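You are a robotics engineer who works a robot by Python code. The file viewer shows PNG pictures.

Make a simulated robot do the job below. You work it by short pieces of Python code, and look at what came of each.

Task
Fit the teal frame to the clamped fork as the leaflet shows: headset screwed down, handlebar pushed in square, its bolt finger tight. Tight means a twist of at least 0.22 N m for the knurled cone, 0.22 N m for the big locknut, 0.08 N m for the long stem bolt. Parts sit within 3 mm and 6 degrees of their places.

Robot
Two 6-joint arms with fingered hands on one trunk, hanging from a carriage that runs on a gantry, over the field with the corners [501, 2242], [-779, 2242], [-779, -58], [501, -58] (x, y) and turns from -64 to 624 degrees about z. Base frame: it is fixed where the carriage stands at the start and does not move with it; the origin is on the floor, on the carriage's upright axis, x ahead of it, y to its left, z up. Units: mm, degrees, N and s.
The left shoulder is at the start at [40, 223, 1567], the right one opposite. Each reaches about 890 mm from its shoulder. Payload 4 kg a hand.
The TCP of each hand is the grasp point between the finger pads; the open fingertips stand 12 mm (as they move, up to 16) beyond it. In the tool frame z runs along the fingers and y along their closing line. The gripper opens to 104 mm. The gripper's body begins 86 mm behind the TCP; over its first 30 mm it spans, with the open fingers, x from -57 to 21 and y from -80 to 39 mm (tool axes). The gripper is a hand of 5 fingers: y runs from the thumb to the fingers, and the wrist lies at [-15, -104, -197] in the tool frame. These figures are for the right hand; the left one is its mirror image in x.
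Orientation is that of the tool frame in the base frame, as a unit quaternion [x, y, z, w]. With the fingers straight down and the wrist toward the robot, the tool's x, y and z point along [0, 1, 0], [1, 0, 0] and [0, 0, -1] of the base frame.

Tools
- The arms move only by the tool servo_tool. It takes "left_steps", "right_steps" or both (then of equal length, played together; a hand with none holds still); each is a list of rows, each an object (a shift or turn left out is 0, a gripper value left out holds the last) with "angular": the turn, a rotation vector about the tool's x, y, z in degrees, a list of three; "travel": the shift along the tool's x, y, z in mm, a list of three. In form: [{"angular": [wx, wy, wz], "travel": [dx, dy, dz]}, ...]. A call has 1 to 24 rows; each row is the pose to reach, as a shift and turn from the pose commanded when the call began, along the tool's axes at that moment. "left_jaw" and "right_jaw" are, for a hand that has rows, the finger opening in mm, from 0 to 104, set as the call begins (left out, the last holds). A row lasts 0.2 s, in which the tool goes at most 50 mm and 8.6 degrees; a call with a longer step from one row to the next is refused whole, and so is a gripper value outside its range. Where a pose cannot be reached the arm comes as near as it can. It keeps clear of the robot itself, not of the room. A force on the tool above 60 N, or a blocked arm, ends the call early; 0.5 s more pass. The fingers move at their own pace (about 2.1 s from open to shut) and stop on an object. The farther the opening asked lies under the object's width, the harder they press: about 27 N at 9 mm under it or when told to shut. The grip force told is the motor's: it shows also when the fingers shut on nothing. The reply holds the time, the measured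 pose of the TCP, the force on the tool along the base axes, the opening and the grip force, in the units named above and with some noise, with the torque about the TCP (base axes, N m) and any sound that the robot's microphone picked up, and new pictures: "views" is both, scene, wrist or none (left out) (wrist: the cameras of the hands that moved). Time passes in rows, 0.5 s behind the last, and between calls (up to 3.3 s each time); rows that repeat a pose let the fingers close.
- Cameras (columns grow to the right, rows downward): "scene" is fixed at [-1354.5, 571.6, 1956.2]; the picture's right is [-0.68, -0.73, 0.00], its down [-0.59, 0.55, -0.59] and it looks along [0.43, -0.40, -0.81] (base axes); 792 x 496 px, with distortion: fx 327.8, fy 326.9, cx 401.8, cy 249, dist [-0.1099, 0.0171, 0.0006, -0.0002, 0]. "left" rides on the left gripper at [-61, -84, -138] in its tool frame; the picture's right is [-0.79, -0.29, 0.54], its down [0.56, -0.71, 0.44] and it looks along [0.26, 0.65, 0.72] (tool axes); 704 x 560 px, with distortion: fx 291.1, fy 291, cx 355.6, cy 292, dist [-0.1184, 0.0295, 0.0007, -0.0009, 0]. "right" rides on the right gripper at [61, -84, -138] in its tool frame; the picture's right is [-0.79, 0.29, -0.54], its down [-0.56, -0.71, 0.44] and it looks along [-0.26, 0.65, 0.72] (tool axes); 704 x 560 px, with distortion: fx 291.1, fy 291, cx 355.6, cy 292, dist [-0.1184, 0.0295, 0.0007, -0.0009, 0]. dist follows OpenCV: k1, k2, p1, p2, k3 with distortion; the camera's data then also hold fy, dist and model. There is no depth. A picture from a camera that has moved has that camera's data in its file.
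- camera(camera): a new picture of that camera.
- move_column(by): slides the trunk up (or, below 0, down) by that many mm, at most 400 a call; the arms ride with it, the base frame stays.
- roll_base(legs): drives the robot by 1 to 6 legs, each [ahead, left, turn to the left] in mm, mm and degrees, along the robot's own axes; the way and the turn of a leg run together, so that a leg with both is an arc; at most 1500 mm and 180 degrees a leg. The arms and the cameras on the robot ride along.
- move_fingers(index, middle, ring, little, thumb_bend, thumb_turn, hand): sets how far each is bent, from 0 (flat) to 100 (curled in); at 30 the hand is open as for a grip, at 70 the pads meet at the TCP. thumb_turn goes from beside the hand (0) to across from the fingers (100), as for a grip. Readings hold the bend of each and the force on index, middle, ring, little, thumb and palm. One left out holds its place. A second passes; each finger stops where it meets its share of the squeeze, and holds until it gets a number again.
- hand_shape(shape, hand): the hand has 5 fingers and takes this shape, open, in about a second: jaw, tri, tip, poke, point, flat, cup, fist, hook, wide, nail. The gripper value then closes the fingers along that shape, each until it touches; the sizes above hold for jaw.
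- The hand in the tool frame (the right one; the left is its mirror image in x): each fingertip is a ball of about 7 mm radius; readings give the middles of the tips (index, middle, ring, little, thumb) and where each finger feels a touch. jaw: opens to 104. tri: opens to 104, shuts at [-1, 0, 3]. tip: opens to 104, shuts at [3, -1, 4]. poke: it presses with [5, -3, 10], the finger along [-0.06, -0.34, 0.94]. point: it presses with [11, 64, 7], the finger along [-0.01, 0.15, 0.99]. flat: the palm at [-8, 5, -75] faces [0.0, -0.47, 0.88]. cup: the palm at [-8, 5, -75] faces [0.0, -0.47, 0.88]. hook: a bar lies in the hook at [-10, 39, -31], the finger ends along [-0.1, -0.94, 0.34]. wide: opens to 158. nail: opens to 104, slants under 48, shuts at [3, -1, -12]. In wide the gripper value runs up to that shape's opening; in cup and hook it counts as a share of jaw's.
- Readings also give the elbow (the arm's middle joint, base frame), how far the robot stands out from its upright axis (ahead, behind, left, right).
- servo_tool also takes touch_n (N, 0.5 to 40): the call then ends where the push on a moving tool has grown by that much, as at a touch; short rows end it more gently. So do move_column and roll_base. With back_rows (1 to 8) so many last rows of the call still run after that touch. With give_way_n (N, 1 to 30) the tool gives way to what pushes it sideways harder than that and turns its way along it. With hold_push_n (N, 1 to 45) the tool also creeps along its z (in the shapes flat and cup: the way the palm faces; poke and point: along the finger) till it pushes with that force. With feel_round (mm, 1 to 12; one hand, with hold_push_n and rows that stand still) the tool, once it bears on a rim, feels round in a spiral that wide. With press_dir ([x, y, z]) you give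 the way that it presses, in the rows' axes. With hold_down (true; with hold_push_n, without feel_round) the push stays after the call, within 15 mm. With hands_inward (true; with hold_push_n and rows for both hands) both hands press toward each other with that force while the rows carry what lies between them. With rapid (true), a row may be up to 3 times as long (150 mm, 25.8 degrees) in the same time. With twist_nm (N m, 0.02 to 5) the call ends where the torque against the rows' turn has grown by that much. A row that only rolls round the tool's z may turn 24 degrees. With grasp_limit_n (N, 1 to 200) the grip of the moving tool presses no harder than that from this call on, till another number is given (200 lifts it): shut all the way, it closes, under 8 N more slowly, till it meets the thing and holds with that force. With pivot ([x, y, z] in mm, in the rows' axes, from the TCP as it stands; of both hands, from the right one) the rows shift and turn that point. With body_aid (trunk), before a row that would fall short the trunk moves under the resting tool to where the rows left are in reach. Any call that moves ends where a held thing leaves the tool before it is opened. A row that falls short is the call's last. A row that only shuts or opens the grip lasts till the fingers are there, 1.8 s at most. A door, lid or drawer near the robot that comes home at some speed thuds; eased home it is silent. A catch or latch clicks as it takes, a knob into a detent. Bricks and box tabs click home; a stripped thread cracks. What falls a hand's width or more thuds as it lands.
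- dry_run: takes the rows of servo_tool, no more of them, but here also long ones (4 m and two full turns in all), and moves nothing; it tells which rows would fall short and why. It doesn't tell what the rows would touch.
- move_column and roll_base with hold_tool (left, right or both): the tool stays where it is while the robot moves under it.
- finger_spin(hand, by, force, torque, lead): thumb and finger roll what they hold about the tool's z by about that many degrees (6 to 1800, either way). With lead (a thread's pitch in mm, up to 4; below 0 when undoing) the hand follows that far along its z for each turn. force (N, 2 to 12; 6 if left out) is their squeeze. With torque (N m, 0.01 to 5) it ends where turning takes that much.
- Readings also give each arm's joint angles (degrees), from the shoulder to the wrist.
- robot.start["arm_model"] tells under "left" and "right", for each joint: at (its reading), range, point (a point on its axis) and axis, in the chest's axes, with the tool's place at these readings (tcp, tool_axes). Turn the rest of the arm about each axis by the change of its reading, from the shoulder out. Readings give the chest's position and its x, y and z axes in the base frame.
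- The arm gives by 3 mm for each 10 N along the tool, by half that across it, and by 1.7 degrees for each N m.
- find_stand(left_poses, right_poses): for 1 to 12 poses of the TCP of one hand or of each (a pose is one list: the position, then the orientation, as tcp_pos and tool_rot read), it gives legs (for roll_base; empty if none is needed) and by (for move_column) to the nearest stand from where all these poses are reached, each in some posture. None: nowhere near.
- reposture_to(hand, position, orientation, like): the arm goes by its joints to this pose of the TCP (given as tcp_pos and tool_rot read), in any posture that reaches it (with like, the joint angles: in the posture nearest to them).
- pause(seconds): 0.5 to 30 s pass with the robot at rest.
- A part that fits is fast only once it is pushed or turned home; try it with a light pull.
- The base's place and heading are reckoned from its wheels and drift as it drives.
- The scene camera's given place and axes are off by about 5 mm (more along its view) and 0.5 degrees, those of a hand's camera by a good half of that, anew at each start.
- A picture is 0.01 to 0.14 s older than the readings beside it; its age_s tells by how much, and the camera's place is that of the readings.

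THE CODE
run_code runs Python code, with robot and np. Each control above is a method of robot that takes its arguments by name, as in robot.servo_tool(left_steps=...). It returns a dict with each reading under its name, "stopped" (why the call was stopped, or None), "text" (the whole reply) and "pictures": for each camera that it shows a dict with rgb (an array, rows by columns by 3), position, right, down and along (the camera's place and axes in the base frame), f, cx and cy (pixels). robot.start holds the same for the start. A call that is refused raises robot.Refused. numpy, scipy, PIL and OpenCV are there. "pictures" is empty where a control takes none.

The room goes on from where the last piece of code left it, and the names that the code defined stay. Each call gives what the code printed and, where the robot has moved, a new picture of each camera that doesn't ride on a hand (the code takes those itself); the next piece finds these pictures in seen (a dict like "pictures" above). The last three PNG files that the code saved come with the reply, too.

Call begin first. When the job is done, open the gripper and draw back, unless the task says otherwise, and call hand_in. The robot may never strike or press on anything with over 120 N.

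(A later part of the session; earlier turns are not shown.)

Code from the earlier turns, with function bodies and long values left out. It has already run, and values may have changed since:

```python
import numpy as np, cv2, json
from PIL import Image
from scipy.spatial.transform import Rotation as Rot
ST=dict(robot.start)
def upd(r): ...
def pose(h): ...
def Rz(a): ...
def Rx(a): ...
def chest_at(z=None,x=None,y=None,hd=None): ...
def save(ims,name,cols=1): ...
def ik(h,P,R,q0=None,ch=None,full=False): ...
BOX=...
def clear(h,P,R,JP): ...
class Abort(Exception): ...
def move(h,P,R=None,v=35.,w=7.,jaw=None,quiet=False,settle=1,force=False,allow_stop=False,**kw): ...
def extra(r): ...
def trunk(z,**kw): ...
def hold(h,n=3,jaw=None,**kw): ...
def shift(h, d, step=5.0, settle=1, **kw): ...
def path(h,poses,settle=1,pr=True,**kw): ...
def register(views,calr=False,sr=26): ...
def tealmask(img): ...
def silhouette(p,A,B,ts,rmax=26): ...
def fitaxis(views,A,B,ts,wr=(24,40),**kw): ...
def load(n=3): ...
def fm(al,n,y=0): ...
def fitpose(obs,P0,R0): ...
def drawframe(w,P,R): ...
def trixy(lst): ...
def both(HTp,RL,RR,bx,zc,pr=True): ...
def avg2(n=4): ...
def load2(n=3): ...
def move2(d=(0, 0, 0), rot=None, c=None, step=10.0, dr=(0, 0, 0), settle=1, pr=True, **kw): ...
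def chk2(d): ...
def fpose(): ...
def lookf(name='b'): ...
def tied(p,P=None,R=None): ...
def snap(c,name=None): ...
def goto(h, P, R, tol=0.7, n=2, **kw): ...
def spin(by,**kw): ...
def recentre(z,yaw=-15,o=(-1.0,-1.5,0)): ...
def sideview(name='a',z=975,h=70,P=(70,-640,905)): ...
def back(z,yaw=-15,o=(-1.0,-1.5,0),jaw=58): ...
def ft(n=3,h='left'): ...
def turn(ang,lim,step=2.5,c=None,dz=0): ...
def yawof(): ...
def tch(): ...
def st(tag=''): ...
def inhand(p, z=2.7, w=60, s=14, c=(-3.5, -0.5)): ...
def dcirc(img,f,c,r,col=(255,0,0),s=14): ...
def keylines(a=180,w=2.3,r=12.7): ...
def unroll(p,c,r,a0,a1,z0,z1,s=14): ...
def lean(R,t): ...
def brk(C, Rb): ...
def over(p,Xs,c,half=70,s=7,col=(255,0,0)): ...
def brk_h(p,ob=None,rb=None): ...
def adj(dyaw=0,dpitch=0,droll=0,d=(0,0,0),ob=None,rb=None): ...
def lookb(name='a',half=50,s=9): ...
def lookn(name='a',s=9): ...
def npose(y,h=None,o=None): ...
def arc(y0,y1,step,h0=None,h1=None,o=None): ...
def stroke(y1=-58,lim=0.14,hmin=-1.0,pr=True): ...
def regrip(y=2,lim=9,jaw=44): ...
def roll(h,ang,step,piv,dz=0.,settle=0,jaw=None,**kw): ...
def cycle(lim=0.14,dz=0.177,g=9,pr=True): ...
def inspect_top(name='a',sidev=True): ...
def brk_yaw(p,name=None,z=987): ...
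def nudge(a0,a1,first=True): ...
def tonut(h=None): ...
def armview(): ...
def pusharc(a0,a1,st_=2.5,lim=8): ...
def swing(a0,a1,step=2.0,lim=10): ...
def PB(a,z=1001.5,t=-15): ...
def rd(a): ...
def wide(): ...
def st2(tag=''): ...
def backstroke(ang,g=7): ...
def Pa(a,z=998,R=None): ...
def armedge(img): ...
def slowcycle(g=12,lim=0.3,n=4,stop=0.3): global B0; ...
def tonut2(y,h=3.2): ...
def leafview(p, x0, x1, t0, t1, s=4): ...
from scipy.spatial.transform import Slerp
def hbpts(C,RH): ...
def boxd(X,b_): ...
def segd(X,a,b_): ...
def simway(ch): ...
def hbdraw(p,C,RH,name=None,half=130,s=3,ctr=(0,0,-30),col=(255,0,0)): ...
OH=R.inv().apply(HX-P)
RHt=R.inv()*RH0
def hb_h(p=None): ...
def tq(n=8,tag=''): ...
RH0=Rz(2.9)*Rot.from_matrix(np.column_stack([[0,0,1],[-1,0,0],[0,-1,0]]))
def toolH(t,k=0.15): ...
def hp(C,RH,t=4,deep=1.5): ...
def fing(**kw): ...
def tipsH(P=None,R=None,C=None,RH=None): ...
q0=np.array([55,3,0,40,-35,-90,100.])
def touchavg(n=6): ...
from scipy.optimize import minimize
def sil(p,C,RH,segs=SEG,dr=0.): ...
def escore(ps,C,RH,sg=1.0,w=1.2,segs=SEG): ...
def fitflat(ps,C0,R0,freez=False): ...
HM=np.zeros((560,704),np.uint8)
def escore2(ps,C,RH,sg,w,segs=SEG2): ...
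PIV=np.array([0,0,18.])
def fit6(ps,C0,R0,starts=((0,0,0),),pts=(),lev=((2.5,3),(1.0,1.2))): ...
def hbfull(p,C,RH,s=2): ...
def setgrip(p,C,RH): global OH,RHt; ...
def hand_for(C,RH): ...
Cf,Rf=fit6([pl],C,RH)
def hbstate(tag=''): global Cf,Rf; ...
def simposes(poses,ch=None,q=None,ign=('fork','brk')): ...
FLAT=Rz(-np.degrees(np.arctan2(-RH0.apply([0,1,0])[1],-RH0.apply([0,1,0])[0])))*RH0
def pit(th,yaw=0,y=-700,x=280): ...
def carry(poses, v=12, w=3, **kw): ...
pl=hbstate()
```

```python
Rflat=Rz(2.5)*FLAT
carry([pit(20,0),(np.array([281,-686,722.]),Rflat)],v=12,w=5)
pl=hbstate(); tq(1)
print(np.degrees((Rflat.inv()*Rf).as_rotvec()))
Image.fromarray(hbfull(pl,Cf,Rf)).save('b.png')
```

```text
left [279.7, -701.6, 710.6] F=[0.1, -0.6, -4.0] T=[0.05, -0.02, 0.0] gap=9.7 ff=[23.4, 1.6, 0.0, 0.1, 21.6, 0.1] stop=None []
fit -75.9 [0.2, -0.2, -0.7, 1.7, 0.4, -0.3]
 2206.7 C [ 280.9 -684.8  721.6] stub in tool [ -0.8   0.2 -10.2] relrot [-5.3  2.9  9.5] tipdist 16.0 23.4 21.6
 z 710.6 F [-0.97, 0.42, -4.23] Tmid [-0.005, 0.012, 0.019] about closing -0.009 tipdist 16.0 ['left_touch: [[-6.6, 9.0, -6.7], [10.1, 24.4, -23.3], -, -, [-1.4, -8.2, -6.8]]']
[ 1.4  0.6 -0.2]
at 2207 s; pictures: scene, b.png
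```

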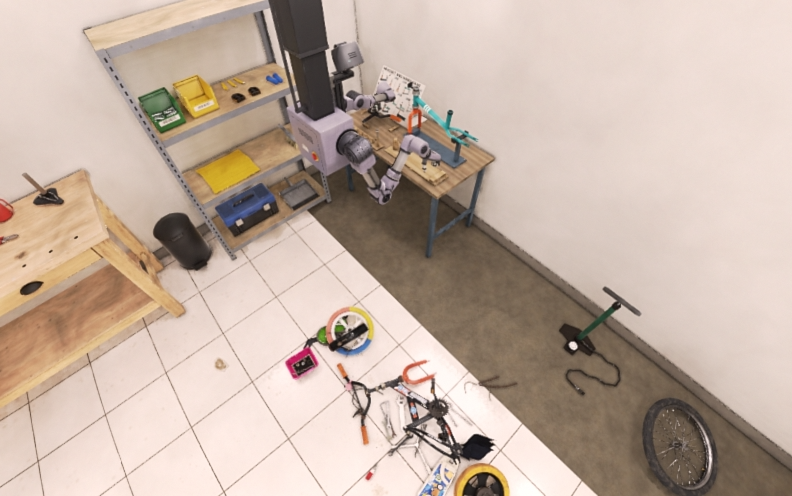

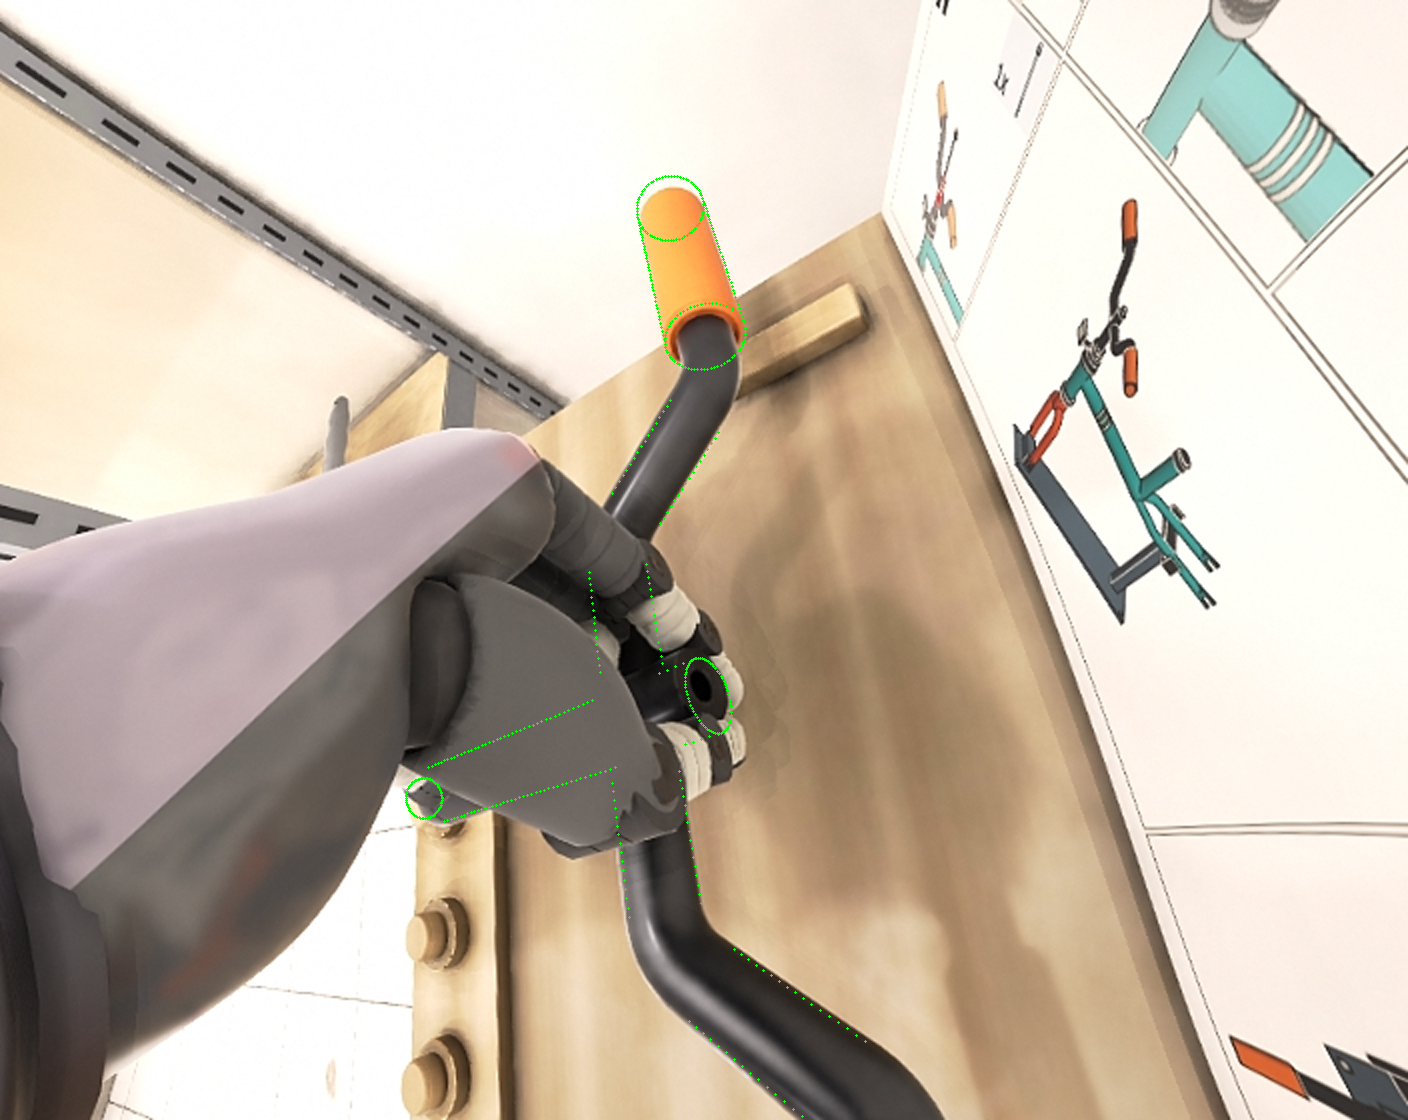

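```python
shift('left',[0,0,-24],step=4)
r=shift('left',[0,0,-11],step=1,touch_n=4); d=tq(2)
pl=hbstate(); print(np.degrees((Rflat.inv()*Rf).as_rotvec()))
Image.fromarray(hbfull(pl,Cf,Rf)).save('b.png')
```

```text
left [281.2, -700.0, 699.1] F=[-0.1, 0.0, -4.4] T=[0.03, 0.04, 0.04] gap=9.6 ff=[22.8, 1.7, 0.0, 0.0, 21.6, 0.0] stop=None ['left hand out of reach, approached as far as the arm can: row 5 (row 5: joint 3 at its end (1 is at the shoulder); short by 4.0 mm and 0.0 degrees)']
left [280.0, -698.5, 688.8] F=[-0.3, 0.7, -5.1] T=[0.05, 0.0, 0.0] gap=9.7 ff=[22.4, 1.6, 0.1, 0.0, 21.3, 0.1] stop=None []
 z 688.7 F [0.13, 0.47, -4.93] Tmid [0.009, 0.037, -0.005] about closing 0.005 tipdist 15.8 ['left_touch: [[-6.1, 8.7, -6.0], [10.0, 25.3, -22.6], -, -, [0.2, -6.9, -6.6]]']
fit -64.6 [-0.6, -1.2, 2.4, -2.3, -1.7, 0.2]
 2212.4 C [ 281.2 -682.   700.7] stub in tool [ -1.6  -1.1 -12.5] relrot [-7.4  1.   9.8] tipdist 15.8 22.4 21.4
[-0.8 -0.7 -0.1]
at 2212 s; pictures: scene, b.png
```

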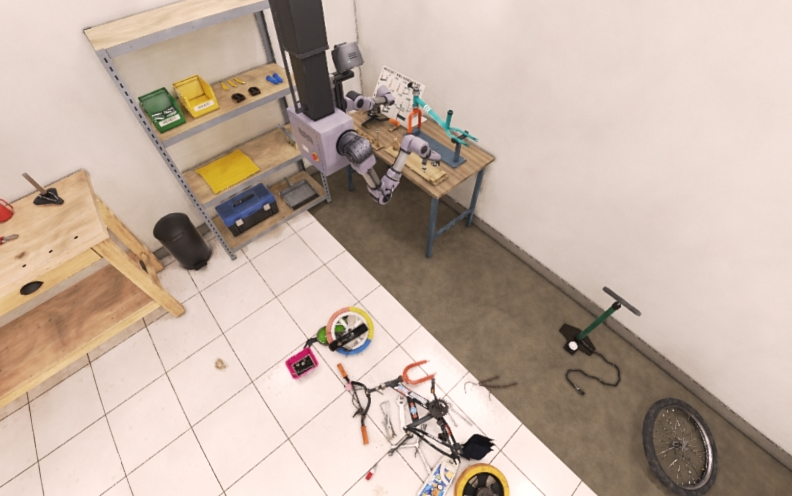

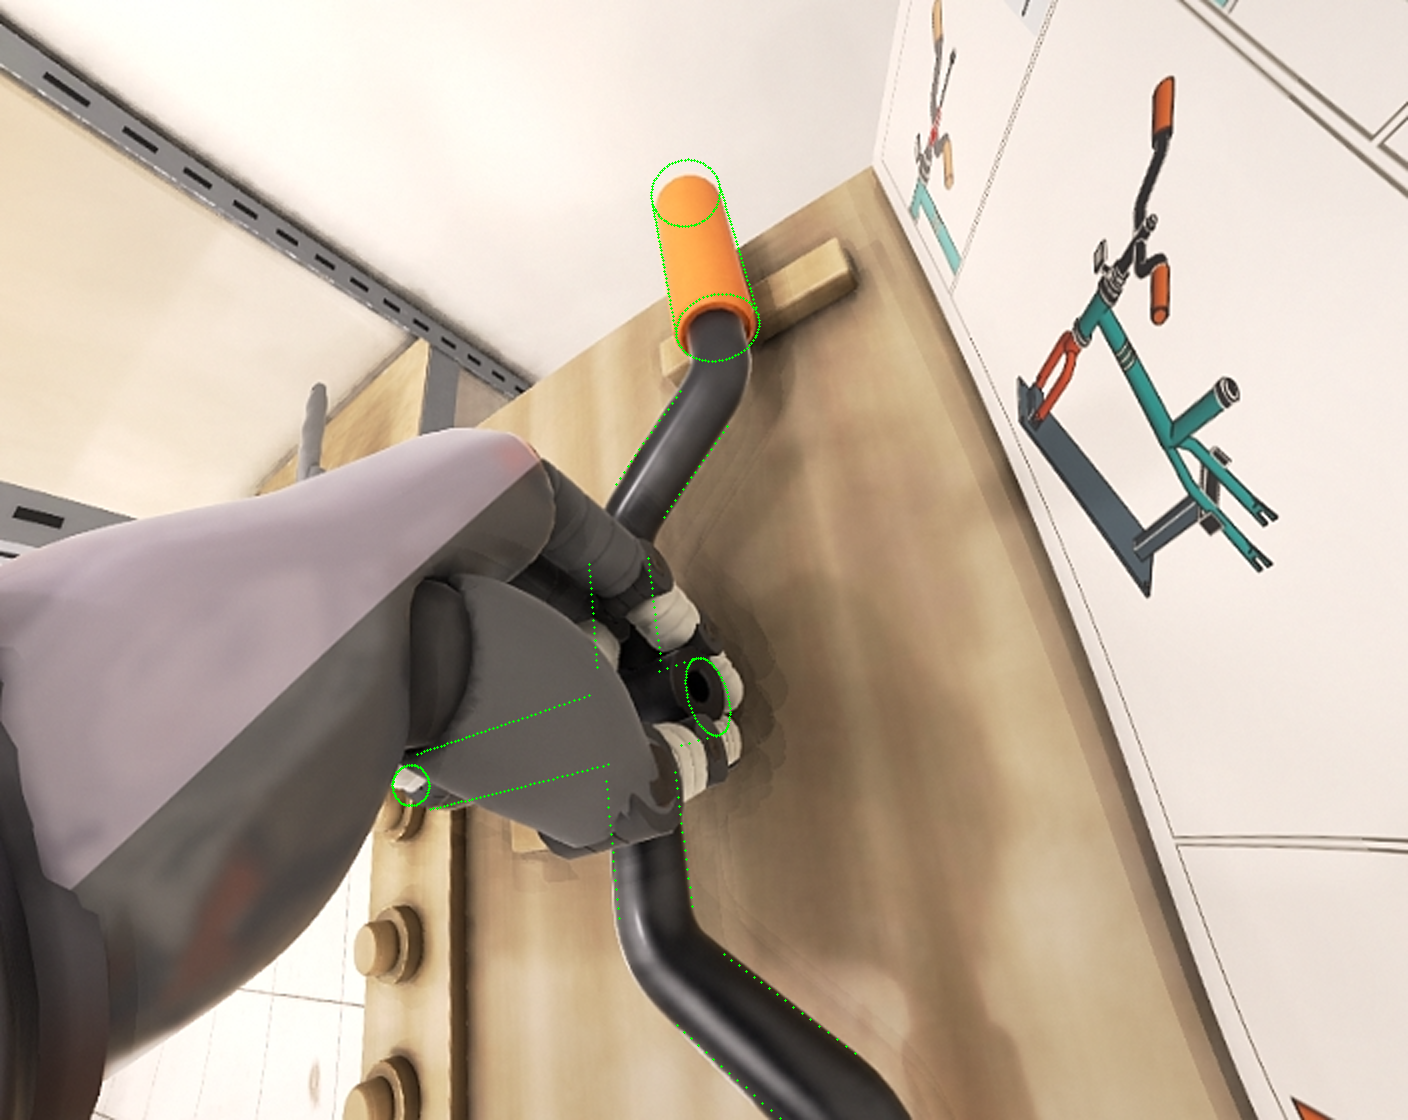

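```python
print(ST['chest position'],ST['left_joint angles'],ST['right_tcp_pos'])
r=upd(robot.move_column(by=-12.,touch_n=4)); print(r['chest position'],r['stopped'],r['left_tcp_pos'],extra(r)); d=tq(2)
```

```text
[-139.1, -56.9, 1065.8] [71.5, 6.1, 0.0, 2.7, -24.5, -84.3, 105.1] [-410.7, -518.3, 769.1]
[-138.0, -57.8, 1056.4] the force on the tool changed by as much as was asked; the commanded pose is now the measured one [280.6, -697.5, 681.6] ['stopped: the force on the tool changed by as much as was asked; the commanded pose is now the measured one']
 z 681.6 F [0.43, 0.07, -2.58] Tmid [0.179, -0.09, 0.004] about closing 0.177 tipdist 14.7 ['left_touch: [[-6.2, 10.1, -5.7], [10.0, 23.4, -22.9], -, -, [-1.3, -6.9, -6.8]]']
at 2215 s; pictures: scene
```

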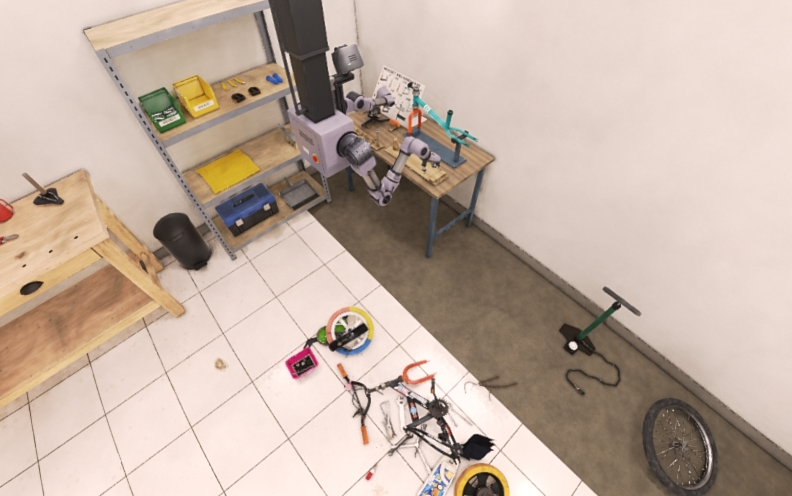

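```python
r=upd(robot.move_column(by=-2.5)); d=tq(2)
for j in (14,20,28,46):
    hold('left',3,jaw=j); st2()
tq(2)
pA=snap('left')
r=upd(robot.move_column(by=30.,touch_n=4)); print(r['stopped'])
shift('left',[0,0,30],step=6)
pB=snap('left')
HX2,RH2=fitflat([pB],np.array([281,-683,689.2]),Rflat); print(HX2)
Image.fromarray(hbfull(pB,HX2,RH2)).save('b.png')
```

```text
z 678.9 F [-0.27, -1.28, -0.83] Tmid [0.29, -0.185, -0.045] about closing 0.292 tipdist 16.1 ['left_touch: [[-5.8, 9.4, -5.4], [9.9, 23.7, -23.1], -, -, [-1.3, -7.7, -7.1]]']
 2218.7 z 679.2 gap 16.4 tipdist 24.9 4.8 2.0 F [0.2, 0.4, 0.4] Tz 0.01 ['left_touch: [[-6.1, 10.2, -1.5], -, -, -, [-2.3, -7.9, -3.3]]']
 2220.2 z 678.6 gap 20.0 tipdist 29.4 0.5 0.1 F [-0.5, -0.2, -0.6] Tz 0.01 ['left_touch: [[-4.6, 10.3, -1.4], -, -, -, -]']
 2221.5 z 678.8 gap 26.3 tipdist 40.7 0.0 0.1 F [0.1, 0.9, 0.3] Tz 0.03 []
 2223.0 z 678.8 gap 44.2 tipdist 61.0 0.1 0.1 F [0.0, -1.1, 0.2] Tz 0.02 []
 z 678.8 F [-0.52, 0.22, 0.07] Tmid [0.036, 0.043, -0.003] about closing 0.043 tipdist 61.0 []
None
left [280.6, -694.9, 738.8] F=[-0.3, -0.3, 0.0] T=[0.01, -0.02, -0.04] gap=44.2 ff=[0.0, 0.2, 0.1, 0.0, 0.0, 0.0] stop=None []
fit -23.44611174647259 [3.96, -8.69, 13.47, 4.19]
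[ 285.  -691.7  689.2]
at 2229 s; pictures: scene, b.png
```

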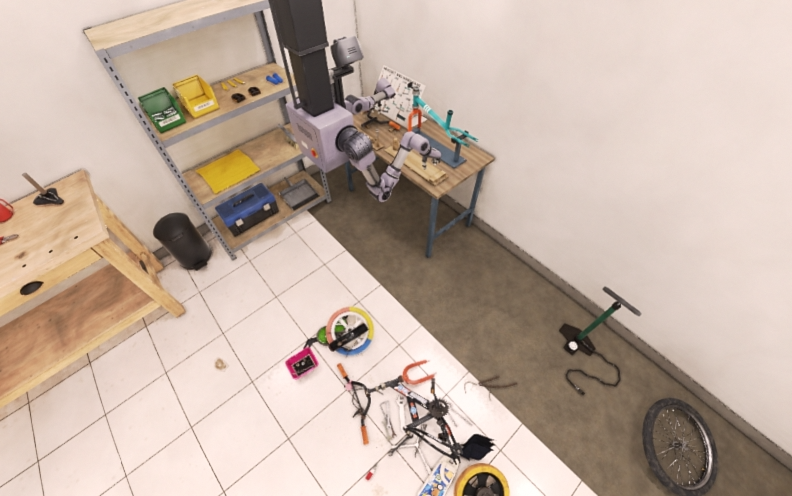

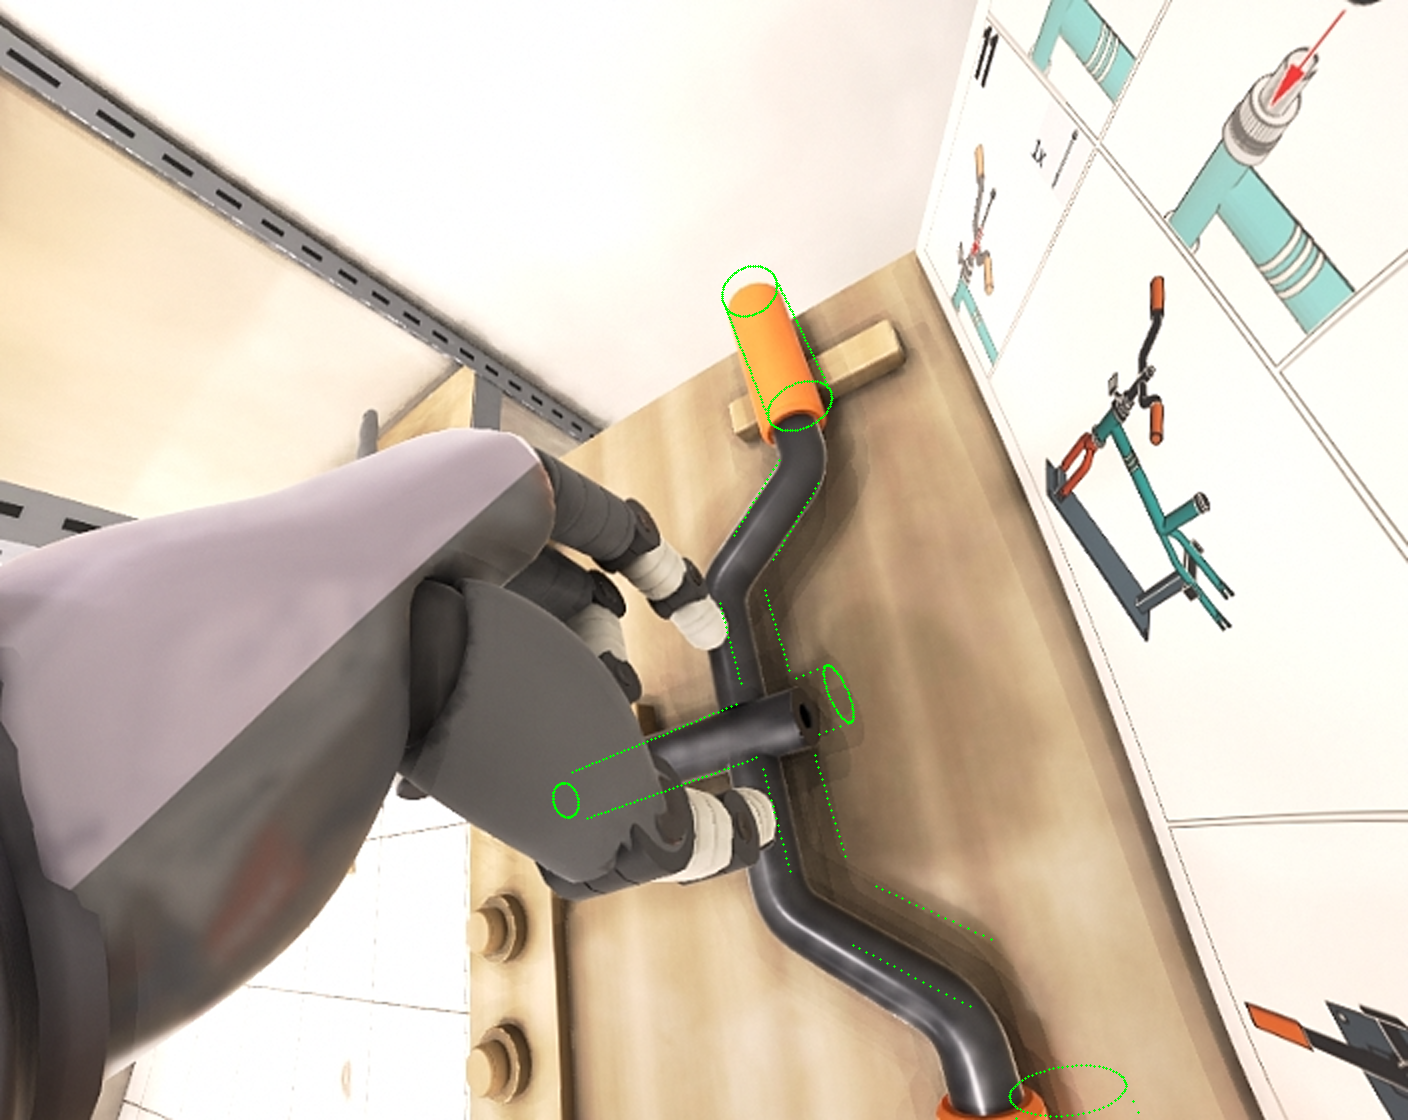

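```python
for i in range(7):
    r=upd(robot.move_fingers(hand='left',ring=48,middle=86,index=49,thumb_bend=47))
    if r['left_bend'][2]<=49: break
print(r['left_bend'],r['left_fingertips'])
pA=snap('left')
Pg,Rg=hp(np.array([281,-683,689.2]),Rflat,-4,9)
move('left',Pg+[0,25,80],Rz(-25)*Rg,v=15,w=4,settle=2)
pB=snap('left')
HMo=HM.copy(); cv2.fillPoly(HMo,[np.array([(275,240),(350,270),(372,330),(320,355),(340,385),(395,390),(395,425),(290,455),(200,395),(200,300)],'i4')],1)
pA['mask']=HMo; pB['mask']=HMo
def fitflat2(ps,C0,R0,z=689.4):
    best=None
    for yw in (-2,0,2):
      for dy in (-3,0,3):
        x=np.array([0,dy,yw],float); mk=lambda x:(np.array([C0[0]+x[0],C0[1]+x[1],z]),Rz(x[2])*R0)
        for sg,w in ((1.5,2),(1.0,1.2)):
            r=minimize(lambda x:-escore2(ps,*mk(x),sg,w),x,method='Nelder-Mead',options=dict(initial_simplex=np.vstack([x,x+np.eye(3)]),xatol=0.05,fatol=0.05)); x=r.x
        if best is None or r.fun<best[0]: best=(r.fun,x)
    print('fit',best[0],best[1].round(2).tolist()); return mk(best[1])
HX2,RH2=fitflat2([pA,pB],np.array([281,-683,689.2]),Rflat); print(HX2)
save([hbdraw(pA,HX2,RH2,half=150,s=3,ctr=(0,0,-10)),hbdraw(pB,HX2,RH2,half=150,s=3,ctr=(0,0,-20))],'c',2)
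```

```text
[49.0, 86.0, 49.0, 96.0, 46.0, 100.0] [[-9.0, 34.3, 4.1], [10.1, -14.9, -30.0], [29.4, 34.7, 0.3], [42.2, -9.7, -62.0], [0.3, -37.7, 3.5]]
left at [ 281.2 -673.6  763.7] err 1.4mm 0.2deg F=[0.5, 0.6, 0.0] gap=57.1 stop=None []
fit -71.50061062600562 [1.72, -6.78, 4.04]
[ 282.7 -689.8  689.4]
at 2234 s; pictures: scene, c.png
```

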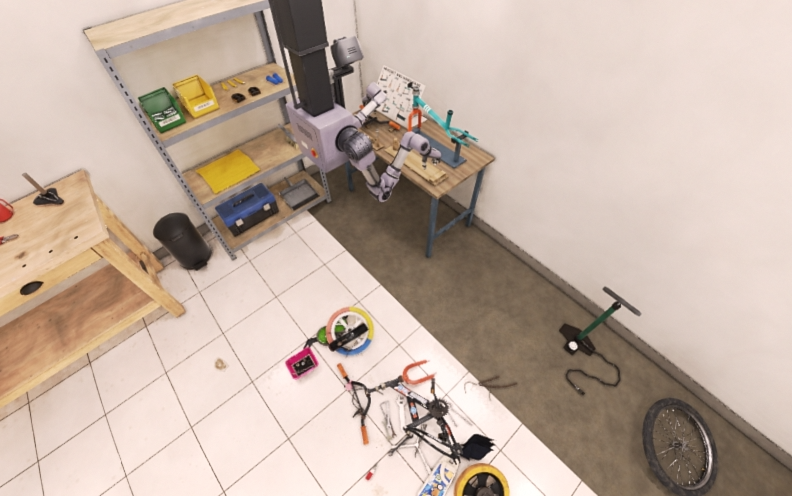

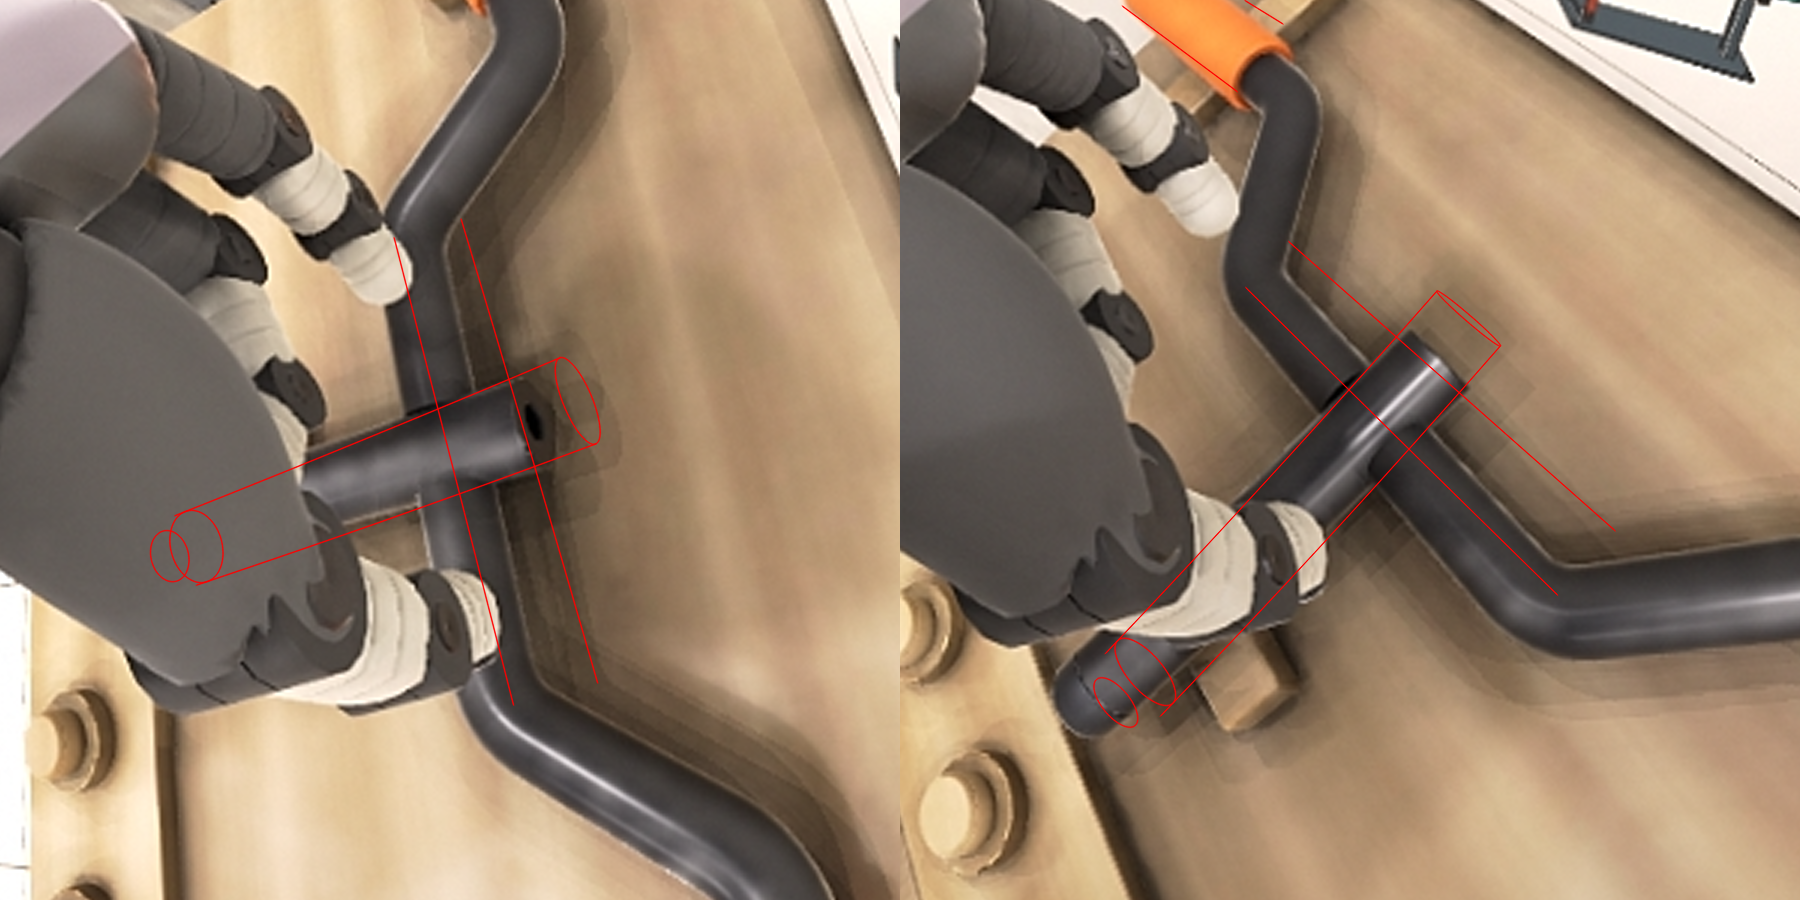

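```python
HX2,RH2=fitflat2([pA,pB],np.array([281,-677.5,689.2]),Rflat); print(HX2)
save([hbdraw(pA,HX2,RH2,half=150,s=3,ctr=(0,0,-10)),hbdraw(pB,HX2,RH2,half=150,s=3,ctr=(0,0,-20))],'c',2)
TL=-3
Pg,Rg=hp(HX2,RH2,TL,9)
print(Pg,tipsH(Pg,Rg,HX2,RH2).round(1).tolist())
for z in (1060,1075,1090,1110):
    q,e,JP=ik('left',Pg,Rg,q0,chest_at(z),True); print(z,q.round(0),round(e,1),clear('left',Pg,Rg,JP))
print(ST['chest position'])
```

```text
fit -58.04670380815469 [1.36, -1.06, 0.72]
[ 282.4 -678.6  689.4]
[ 283.7 -693.2  683.7] [[-9.6, -35.8, 18.7], [23.9, 15.8, 5.4], [-7.8, -30.4, -19.5], [54.1, 15.4, -28.7], [-8.9, 36.8, 20.2]]
1060 [ 52.   4.   0.  39. -34. -93.  98.] 0.0 (np.float64(13.757134056195099), 'bolt')
1075 [ 52.   4.   0.  36. -34. -91. 100.] 0.0 (np.float64(20.246480148181206), 'bolt')
1090 [ 52.   4.   0.  33. -34. -89. 102.] 0.0 (np.float64(27.92615477378652), 'bolt')
1110 [ 53.   4.   0.  28. -34. -85. 104.] 0.0 (np.float64(40.47457208155308), 'bolt')
[-138.8, -57.4, 1086.7]
at 2234 s; pictures: c.png
```

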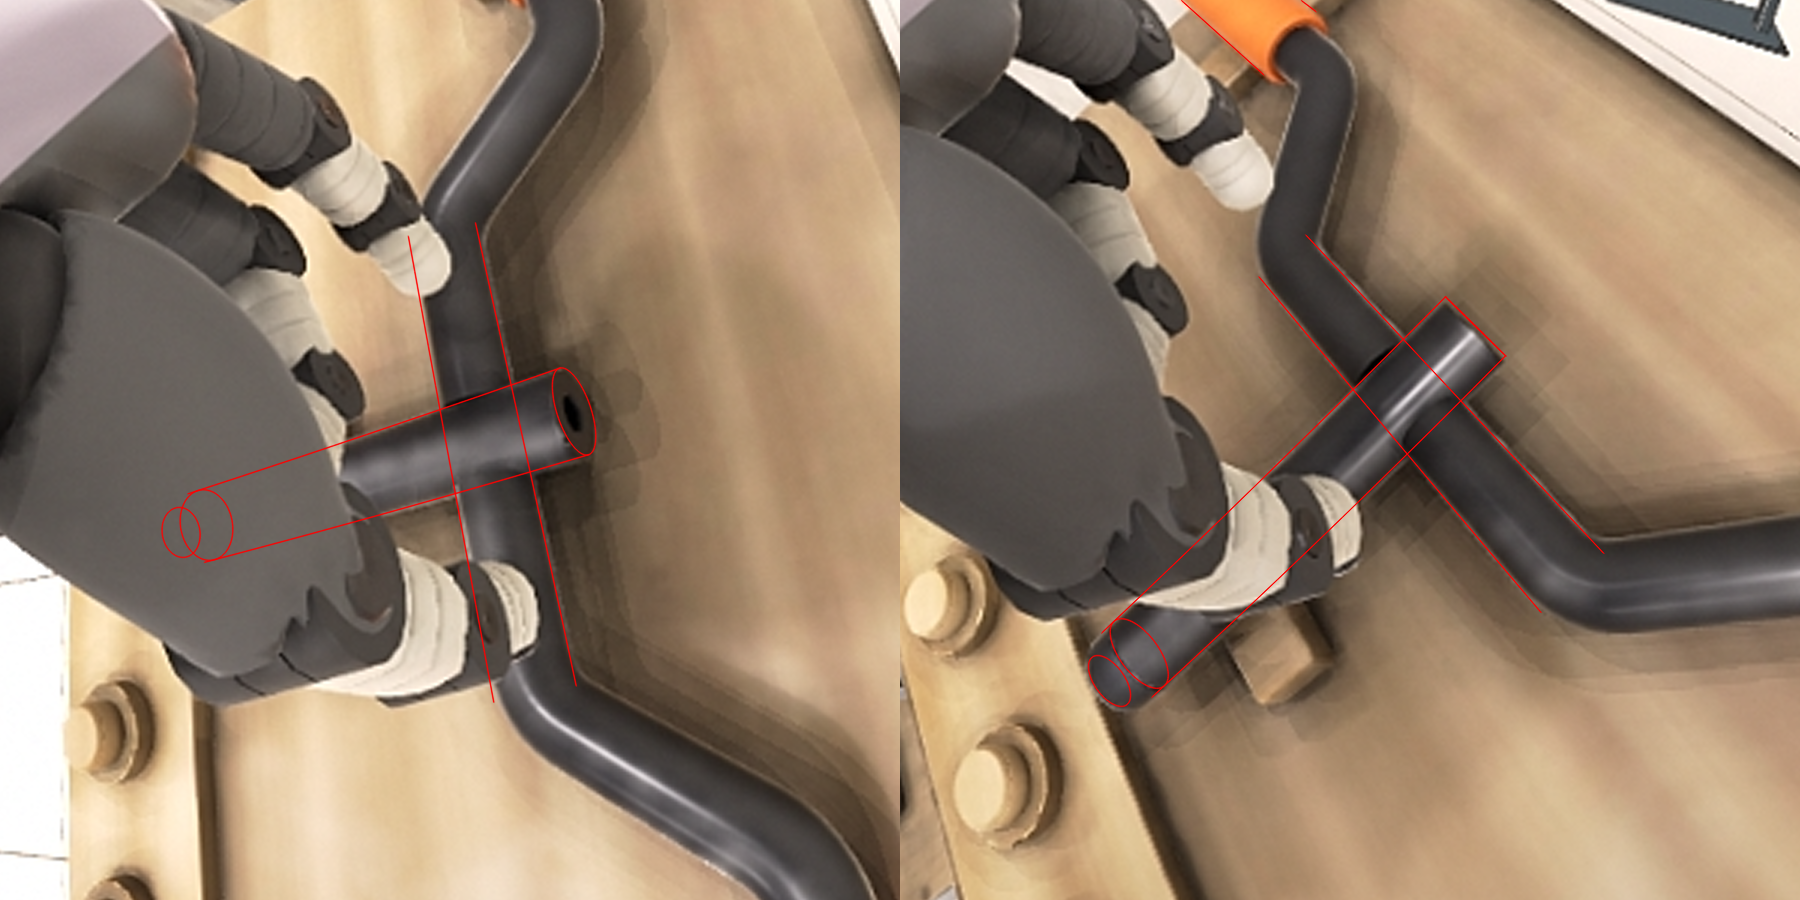

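```python
fing(middle=91); fing(middle=91); print(ST['left_fingertips'])
move('left',Pg+[0,0,45],Rg,v=12,w=4,quiet=True)
trunk(1100)
goto('left',Pg+[0,0,30],Rg)
hold('left',1,grasp_limit_n=27)
B0=ft(6); print(B0.round(3).tolist(),ST['left_shape'])
snap('left'); P,R=pose('left')
r=shift('left',Pg-P,step=2,touch_n=3)
pl=snap('left'); print(tipsH(None,None,HX2,RH2).round(1).tolist(),tch())
hbdraw(pl,HX2,RH2,'c',half=110,s=4,ctr=(0,0,5))
```

```text
{'middle': 91} bend [49.0, 91.0, 48.0, 96.0, 46.0, 100.0] ff [0.1, 0.1, 0.0, 0.0, 0.0, 0.0] gap 57.1 F [0.7, -0.4, 0.2] None
{'middle': 91} bend [49.0, 91.0, 48.0, 96.0, 46.0, 100.0] ff [0.1, 0.0, 0.0, 0.0, 0.1, 0.0] gap 57.1 F [-0.8, -0.6, -0.2] None
[[-9.0, 34.3, 4.1], [10.4, -13.2, -41.7], [29.4, 34.7, 0.3], [42.2, -9.7, -62.0], [0.3, -37.7, 3.5]]
chest [-139.3, -57.9, 1099.2] None []
goto [ 284.1 -693.6  713.1] err [-0.4  0.4  0.6] 0.36
[0.117, 0.167, 0.033, -0.002, -0.003, 0.007] fingers
left [283.3, -691.5, 685.2] F=[0.0, 0.2, -0.5] T=[-0.04, -0.02, -0.02] gap=57.1 ff=[0.1, 0.1, 0.0, 0.0, 0.0, 0.1] stop=None []
[[-8.6, -35.0, 17.1], [36.7, 14.8, 3.0], [-6.6, -29.5, -21.1], [55.4, 16.2, -29.9], [-7.8, 37.6, 18.9]] []
at 2248 s; pictures: scene, c.png
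```

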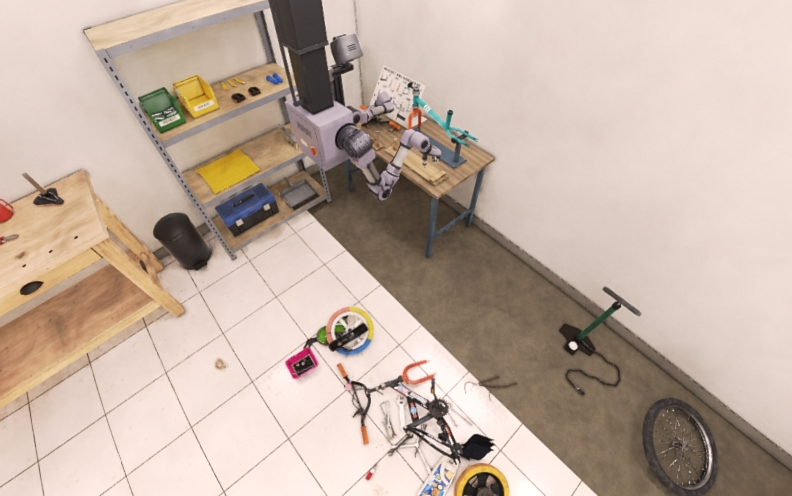

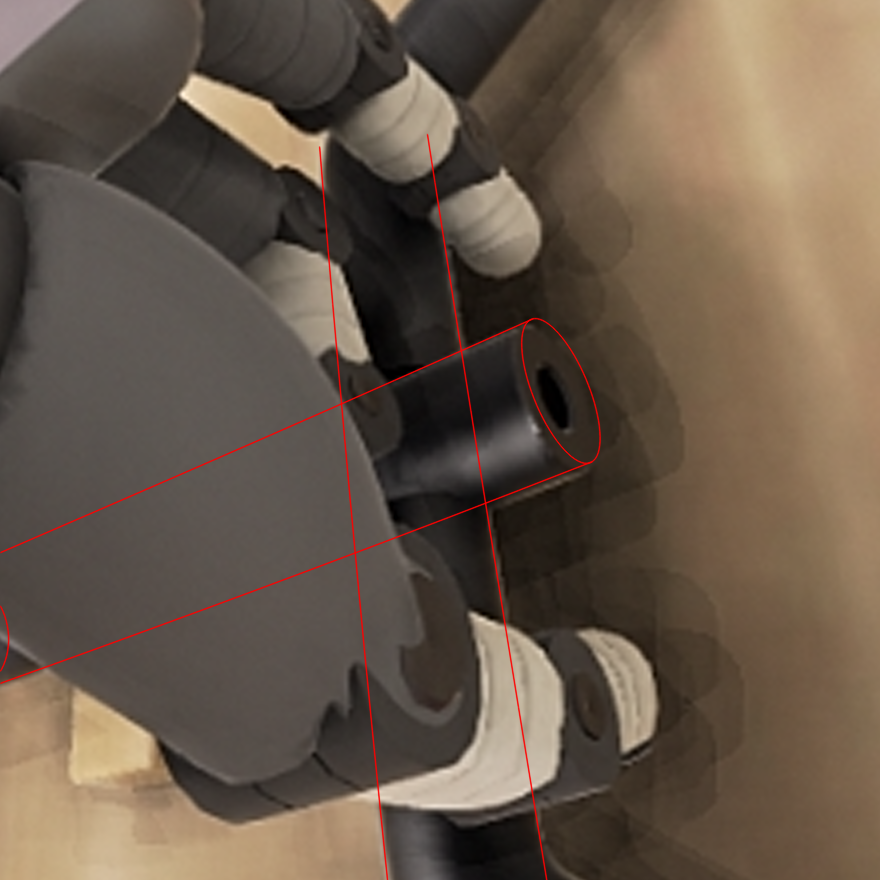

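```python
def fs(**kw):
    r=upd(robot.move_fingers(hand='left',**kw)); T=tipsH(None,None,HX2,RH2)
    print(kw,'bend',r['left_bend'],'ff',r['left_finger forces'][:5],'F',r['left_ft_force'],'T',r['left_wrist_torque'],r['stopped']); print('    ',np.array(r['left_fingertips'])[[0,1,2,4]].tolist(),tch())
fs(index=58,thumb_bend=57,ring=56)
fs(index=62,thumb_bend=61,ring=59)
fs(index=64,thumb_bend=63,ring=60)
pl=snap('left'); print(tipsH(None,None,HX2,RH2).round(1).tolist())
hbdraw(pl,HX2,RH2,'c',half=110,s=4,ctr=(0,0,5))
```

```text
{'index': 58, 'thumb_bend': 57, 'ring': 56} bend [57.0, 91.0, 56.0, 96.0, 56.0, 100.0] ff [0.0, 0.0, 0.0, 0.1, 0.1] F [-0.4, -0.3, 0.6] T [0.0, -0.02, 0.0] None
     [[-8.0, 23.7, 3.9], [10.4, -13.2, -41.7], [28.2, 25.9, -0.2], [-0.8, -27.1, 2.7]] []
{'index': 62, 'thumb_bend': 61, 'ring': 59} bend [62.0, 91.0, 59.0, 96.0, 61.0, 100.0] ff [0.1, 0.0, 0.0, 0.0, 0.1] F [-0.5, -0.4, -0.7] T [-0.01, -0.01, 0.01] None
     [[-7.2, 18.5, 4.1], [10.4, -13.2, -41.7], [27.9, 22.0, -0.3], [-1.9, -20.1, 2.9]] []
{'index': 64, 'thumb_bend': 63, 'ring': 60} bend [63.0, 91.0, 59.0, 96.0, 63.0, 100.0] ff [0.2, 0.0, 0.3, 0.0, 0.3] F [0.2, -0.6, -1.0] T [0.0, 0.01, -0.03] None
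     [[-6.8, 15.4, 3.9], [10.4, -13.2, -41.7], [27.6, 21.4, 0.5], [-1.8, -18.0, 3.1]] []
[[-8.2, -16.1, 17.8], [36.8, 14.8, 3.0], [-6.5, -16.7, -17.2], [55.5, 16.2, -29.9], [-7.3, 17.7, 17.9]]
at 2250 s; pictures: scene, c.png
```

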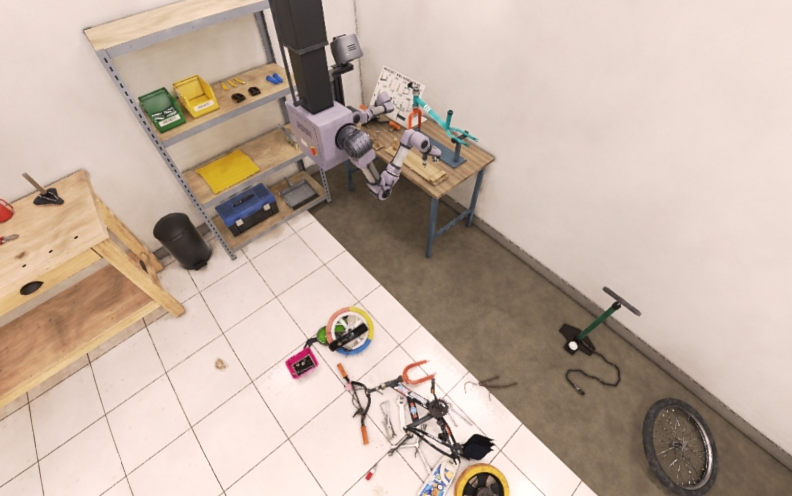

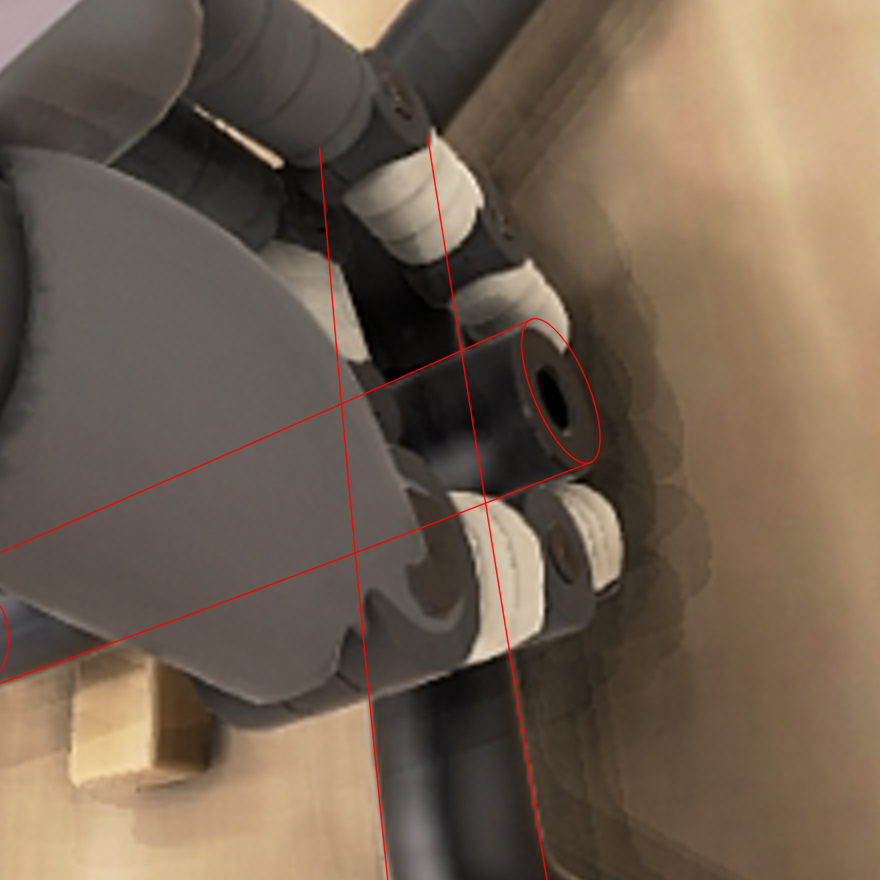

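```python
for b in (88,86,84,83,82,81,80,79,78):
    fs(middle=b)
    if ST['left_finger forces'][1]>0.8: break
```

```text
{'middle': 88} bend [64.0, 88.0, 60.0, 96.0, 63.0, 100.0] ff [0.2, 0.0, 1.3, 0.0, 0.3] F [1.3, -0.7, 0.0] T [-0.05, 0.03, -0.02] None
     [[-6.8, 15.4, 3.9], [9.7, -14.1, -35.0], [28.0, 20.1, 1.0], [-1.8, -18.0, 3.1]] ['left_touch: [-, -, [28.1, 14.1, -1.6], -, [-3.1, -11.5, 0.7]]']
{'middle': 86} bend [65.0, 86.0, 60.0, 96.0, 64.0, 100.0] ff [0.4, 1.3, 1.6, 0.0, 0.8] F [0.0, 0.0, 0.4] T [0.03, -0.04, -0.03] None
     [[-7.1, 15.3, 3.1], [9.6, -13.4, -29.0], [26.9, 19.8, 1.0], [-1.7, -18.5, 4.0]] ['left_touch: [[-6.2, 8.8, 2.3], [11.4, 0.4, -12.9], [27.9, 13.6, 0.4], -, [-2.9, -11.0, 0.9]]']
at 2253 s; pictures: scene
```

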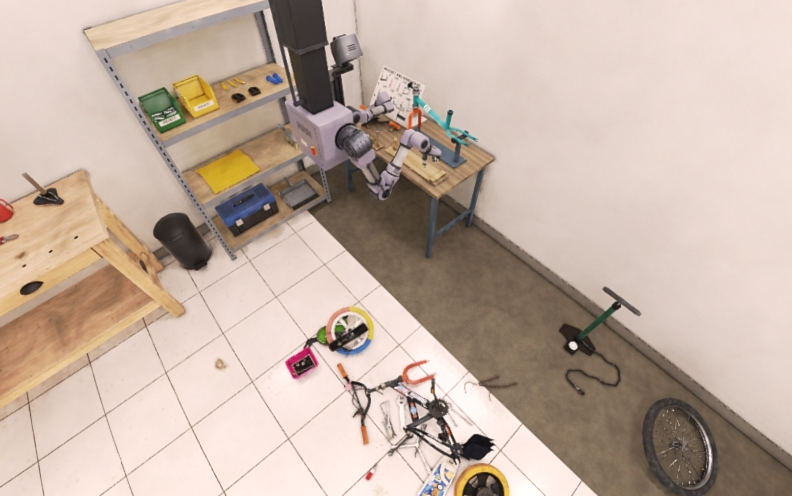

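```python
fs(middle=88)
shift('left',[0,0,-2.5],step=0.5)
fs(middle=87)
fs(index=67,thumb_bend=66,ring=61)
fs(index=69,thumb_bend=67,ring=62)
tq(2); print(ST['left_finger forces'])
pl=snap('left')
hbdraw(pl,HX2,RH2,'c',half=150,s=3,ctr=(0,0,-10))
```

```text
{'middle': 88} bend [64.0, 88.0, 60.0, 96.0, 66.0, 100.0] ff [0.0, 0.0, 0.3, 0.0, 0.4] F [0.0, -0.7, 0.1] T [-0.01, 0.01, 0.0] None
     [[-6.4, 15.3, 4.2], [9.9, -13.6, -34.7], [27.7, 21.0, 0.3], [-1.3, -16.6, 4.5]] ['left_touch: [-, -, -, -, [-2.5, -10.9, 0.5]]']
left [283.3, -693.3, 682.3] F=[-0.9, -0.1, 0.1] T=[-0.01, -0.03, -0.01] gap=17.6 ff=[0.0, 0.1, 0.0, 0.0, 0.3, 0.1] stop=None []
{'middle': 87} bend [64.0, 87.0, 60.0, 96.0, 65.0, 100.0] ff [0.2, 3.0, 0.7, 0.0, 0.1] F [-1.4, 0.3, 2.5] T [0.03, -0.06, 0.01] None
     [[-6.4, 15.3, 4.2], [10.8, -13.6, -33.4], [27.7, 21.0, 0.3], [-1.6, -17.7, 4.0]] ['left_touch: [-, [10.0, 2.5, -15.4], [27.5, 15.4, -0.8], -, -]']
{'index': 67, 'thumb_bend': 66, 'ring': 61} bend [64.0, 87.0, 61.0, 96.0, 66.0, 100.0] ff [4.1, 6.9, 2.8, 0.1, 10.2] F [-0.3, 2.1, 2.0] T [0.01, -0.01, -0.1] None
     [[-7.6, 13.0, 5.3], [9.4, -12.1, -33.3], [28.0, 19.9, -0.6], [-1.7, -15.1, 3.9]] ['left_touch: [[-5.8, 8.7, 1.7], [10.0, 2.4, -15.5], [28.1, 14.2, -1.2], -, [-3.3, -9.7, 0.9]]']
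{'index': 69, 'thumb_bend': 67, 'ring': 62} bend [65.0, 88.0, 61.0, 96.0, 66.0, 100.0] ff [3.3, 3.0, 1.2, 0.1, 4.2] F [0.5, 1.6, 0.6] T [-0.01, 0.0, -0.03] None
     [[-5.7, 11.6, 4.5], [10.1, -14.9, -33.9], [27.4, 18.7, -0.4], [-1.7, -16.0, 4.1]] ['left_touch: [[-5.4, 8.2, 1.4], [9.9, 1.3, -15.4], [28.4, 14.3, -1.1], -, [-3.2, -11.4, 0.4]]']
 z 681.4 F [-1.27, 0.53, 1.12] Tmid [0.05, -0.011, -0.101] about closing 0.052 tipdist 26.7 ['left_touch: [[-5.8, 9.3, 1.3], [9.8, 2.4, -15.5], [27.9, 14.7, -0.9], -, [-3.0, -9.6, 1.8]]']
[4.6, 7.0, 3.4, 0.0, 9.5, 0.0]
at 2260 s; pictures: scene, c.png
```

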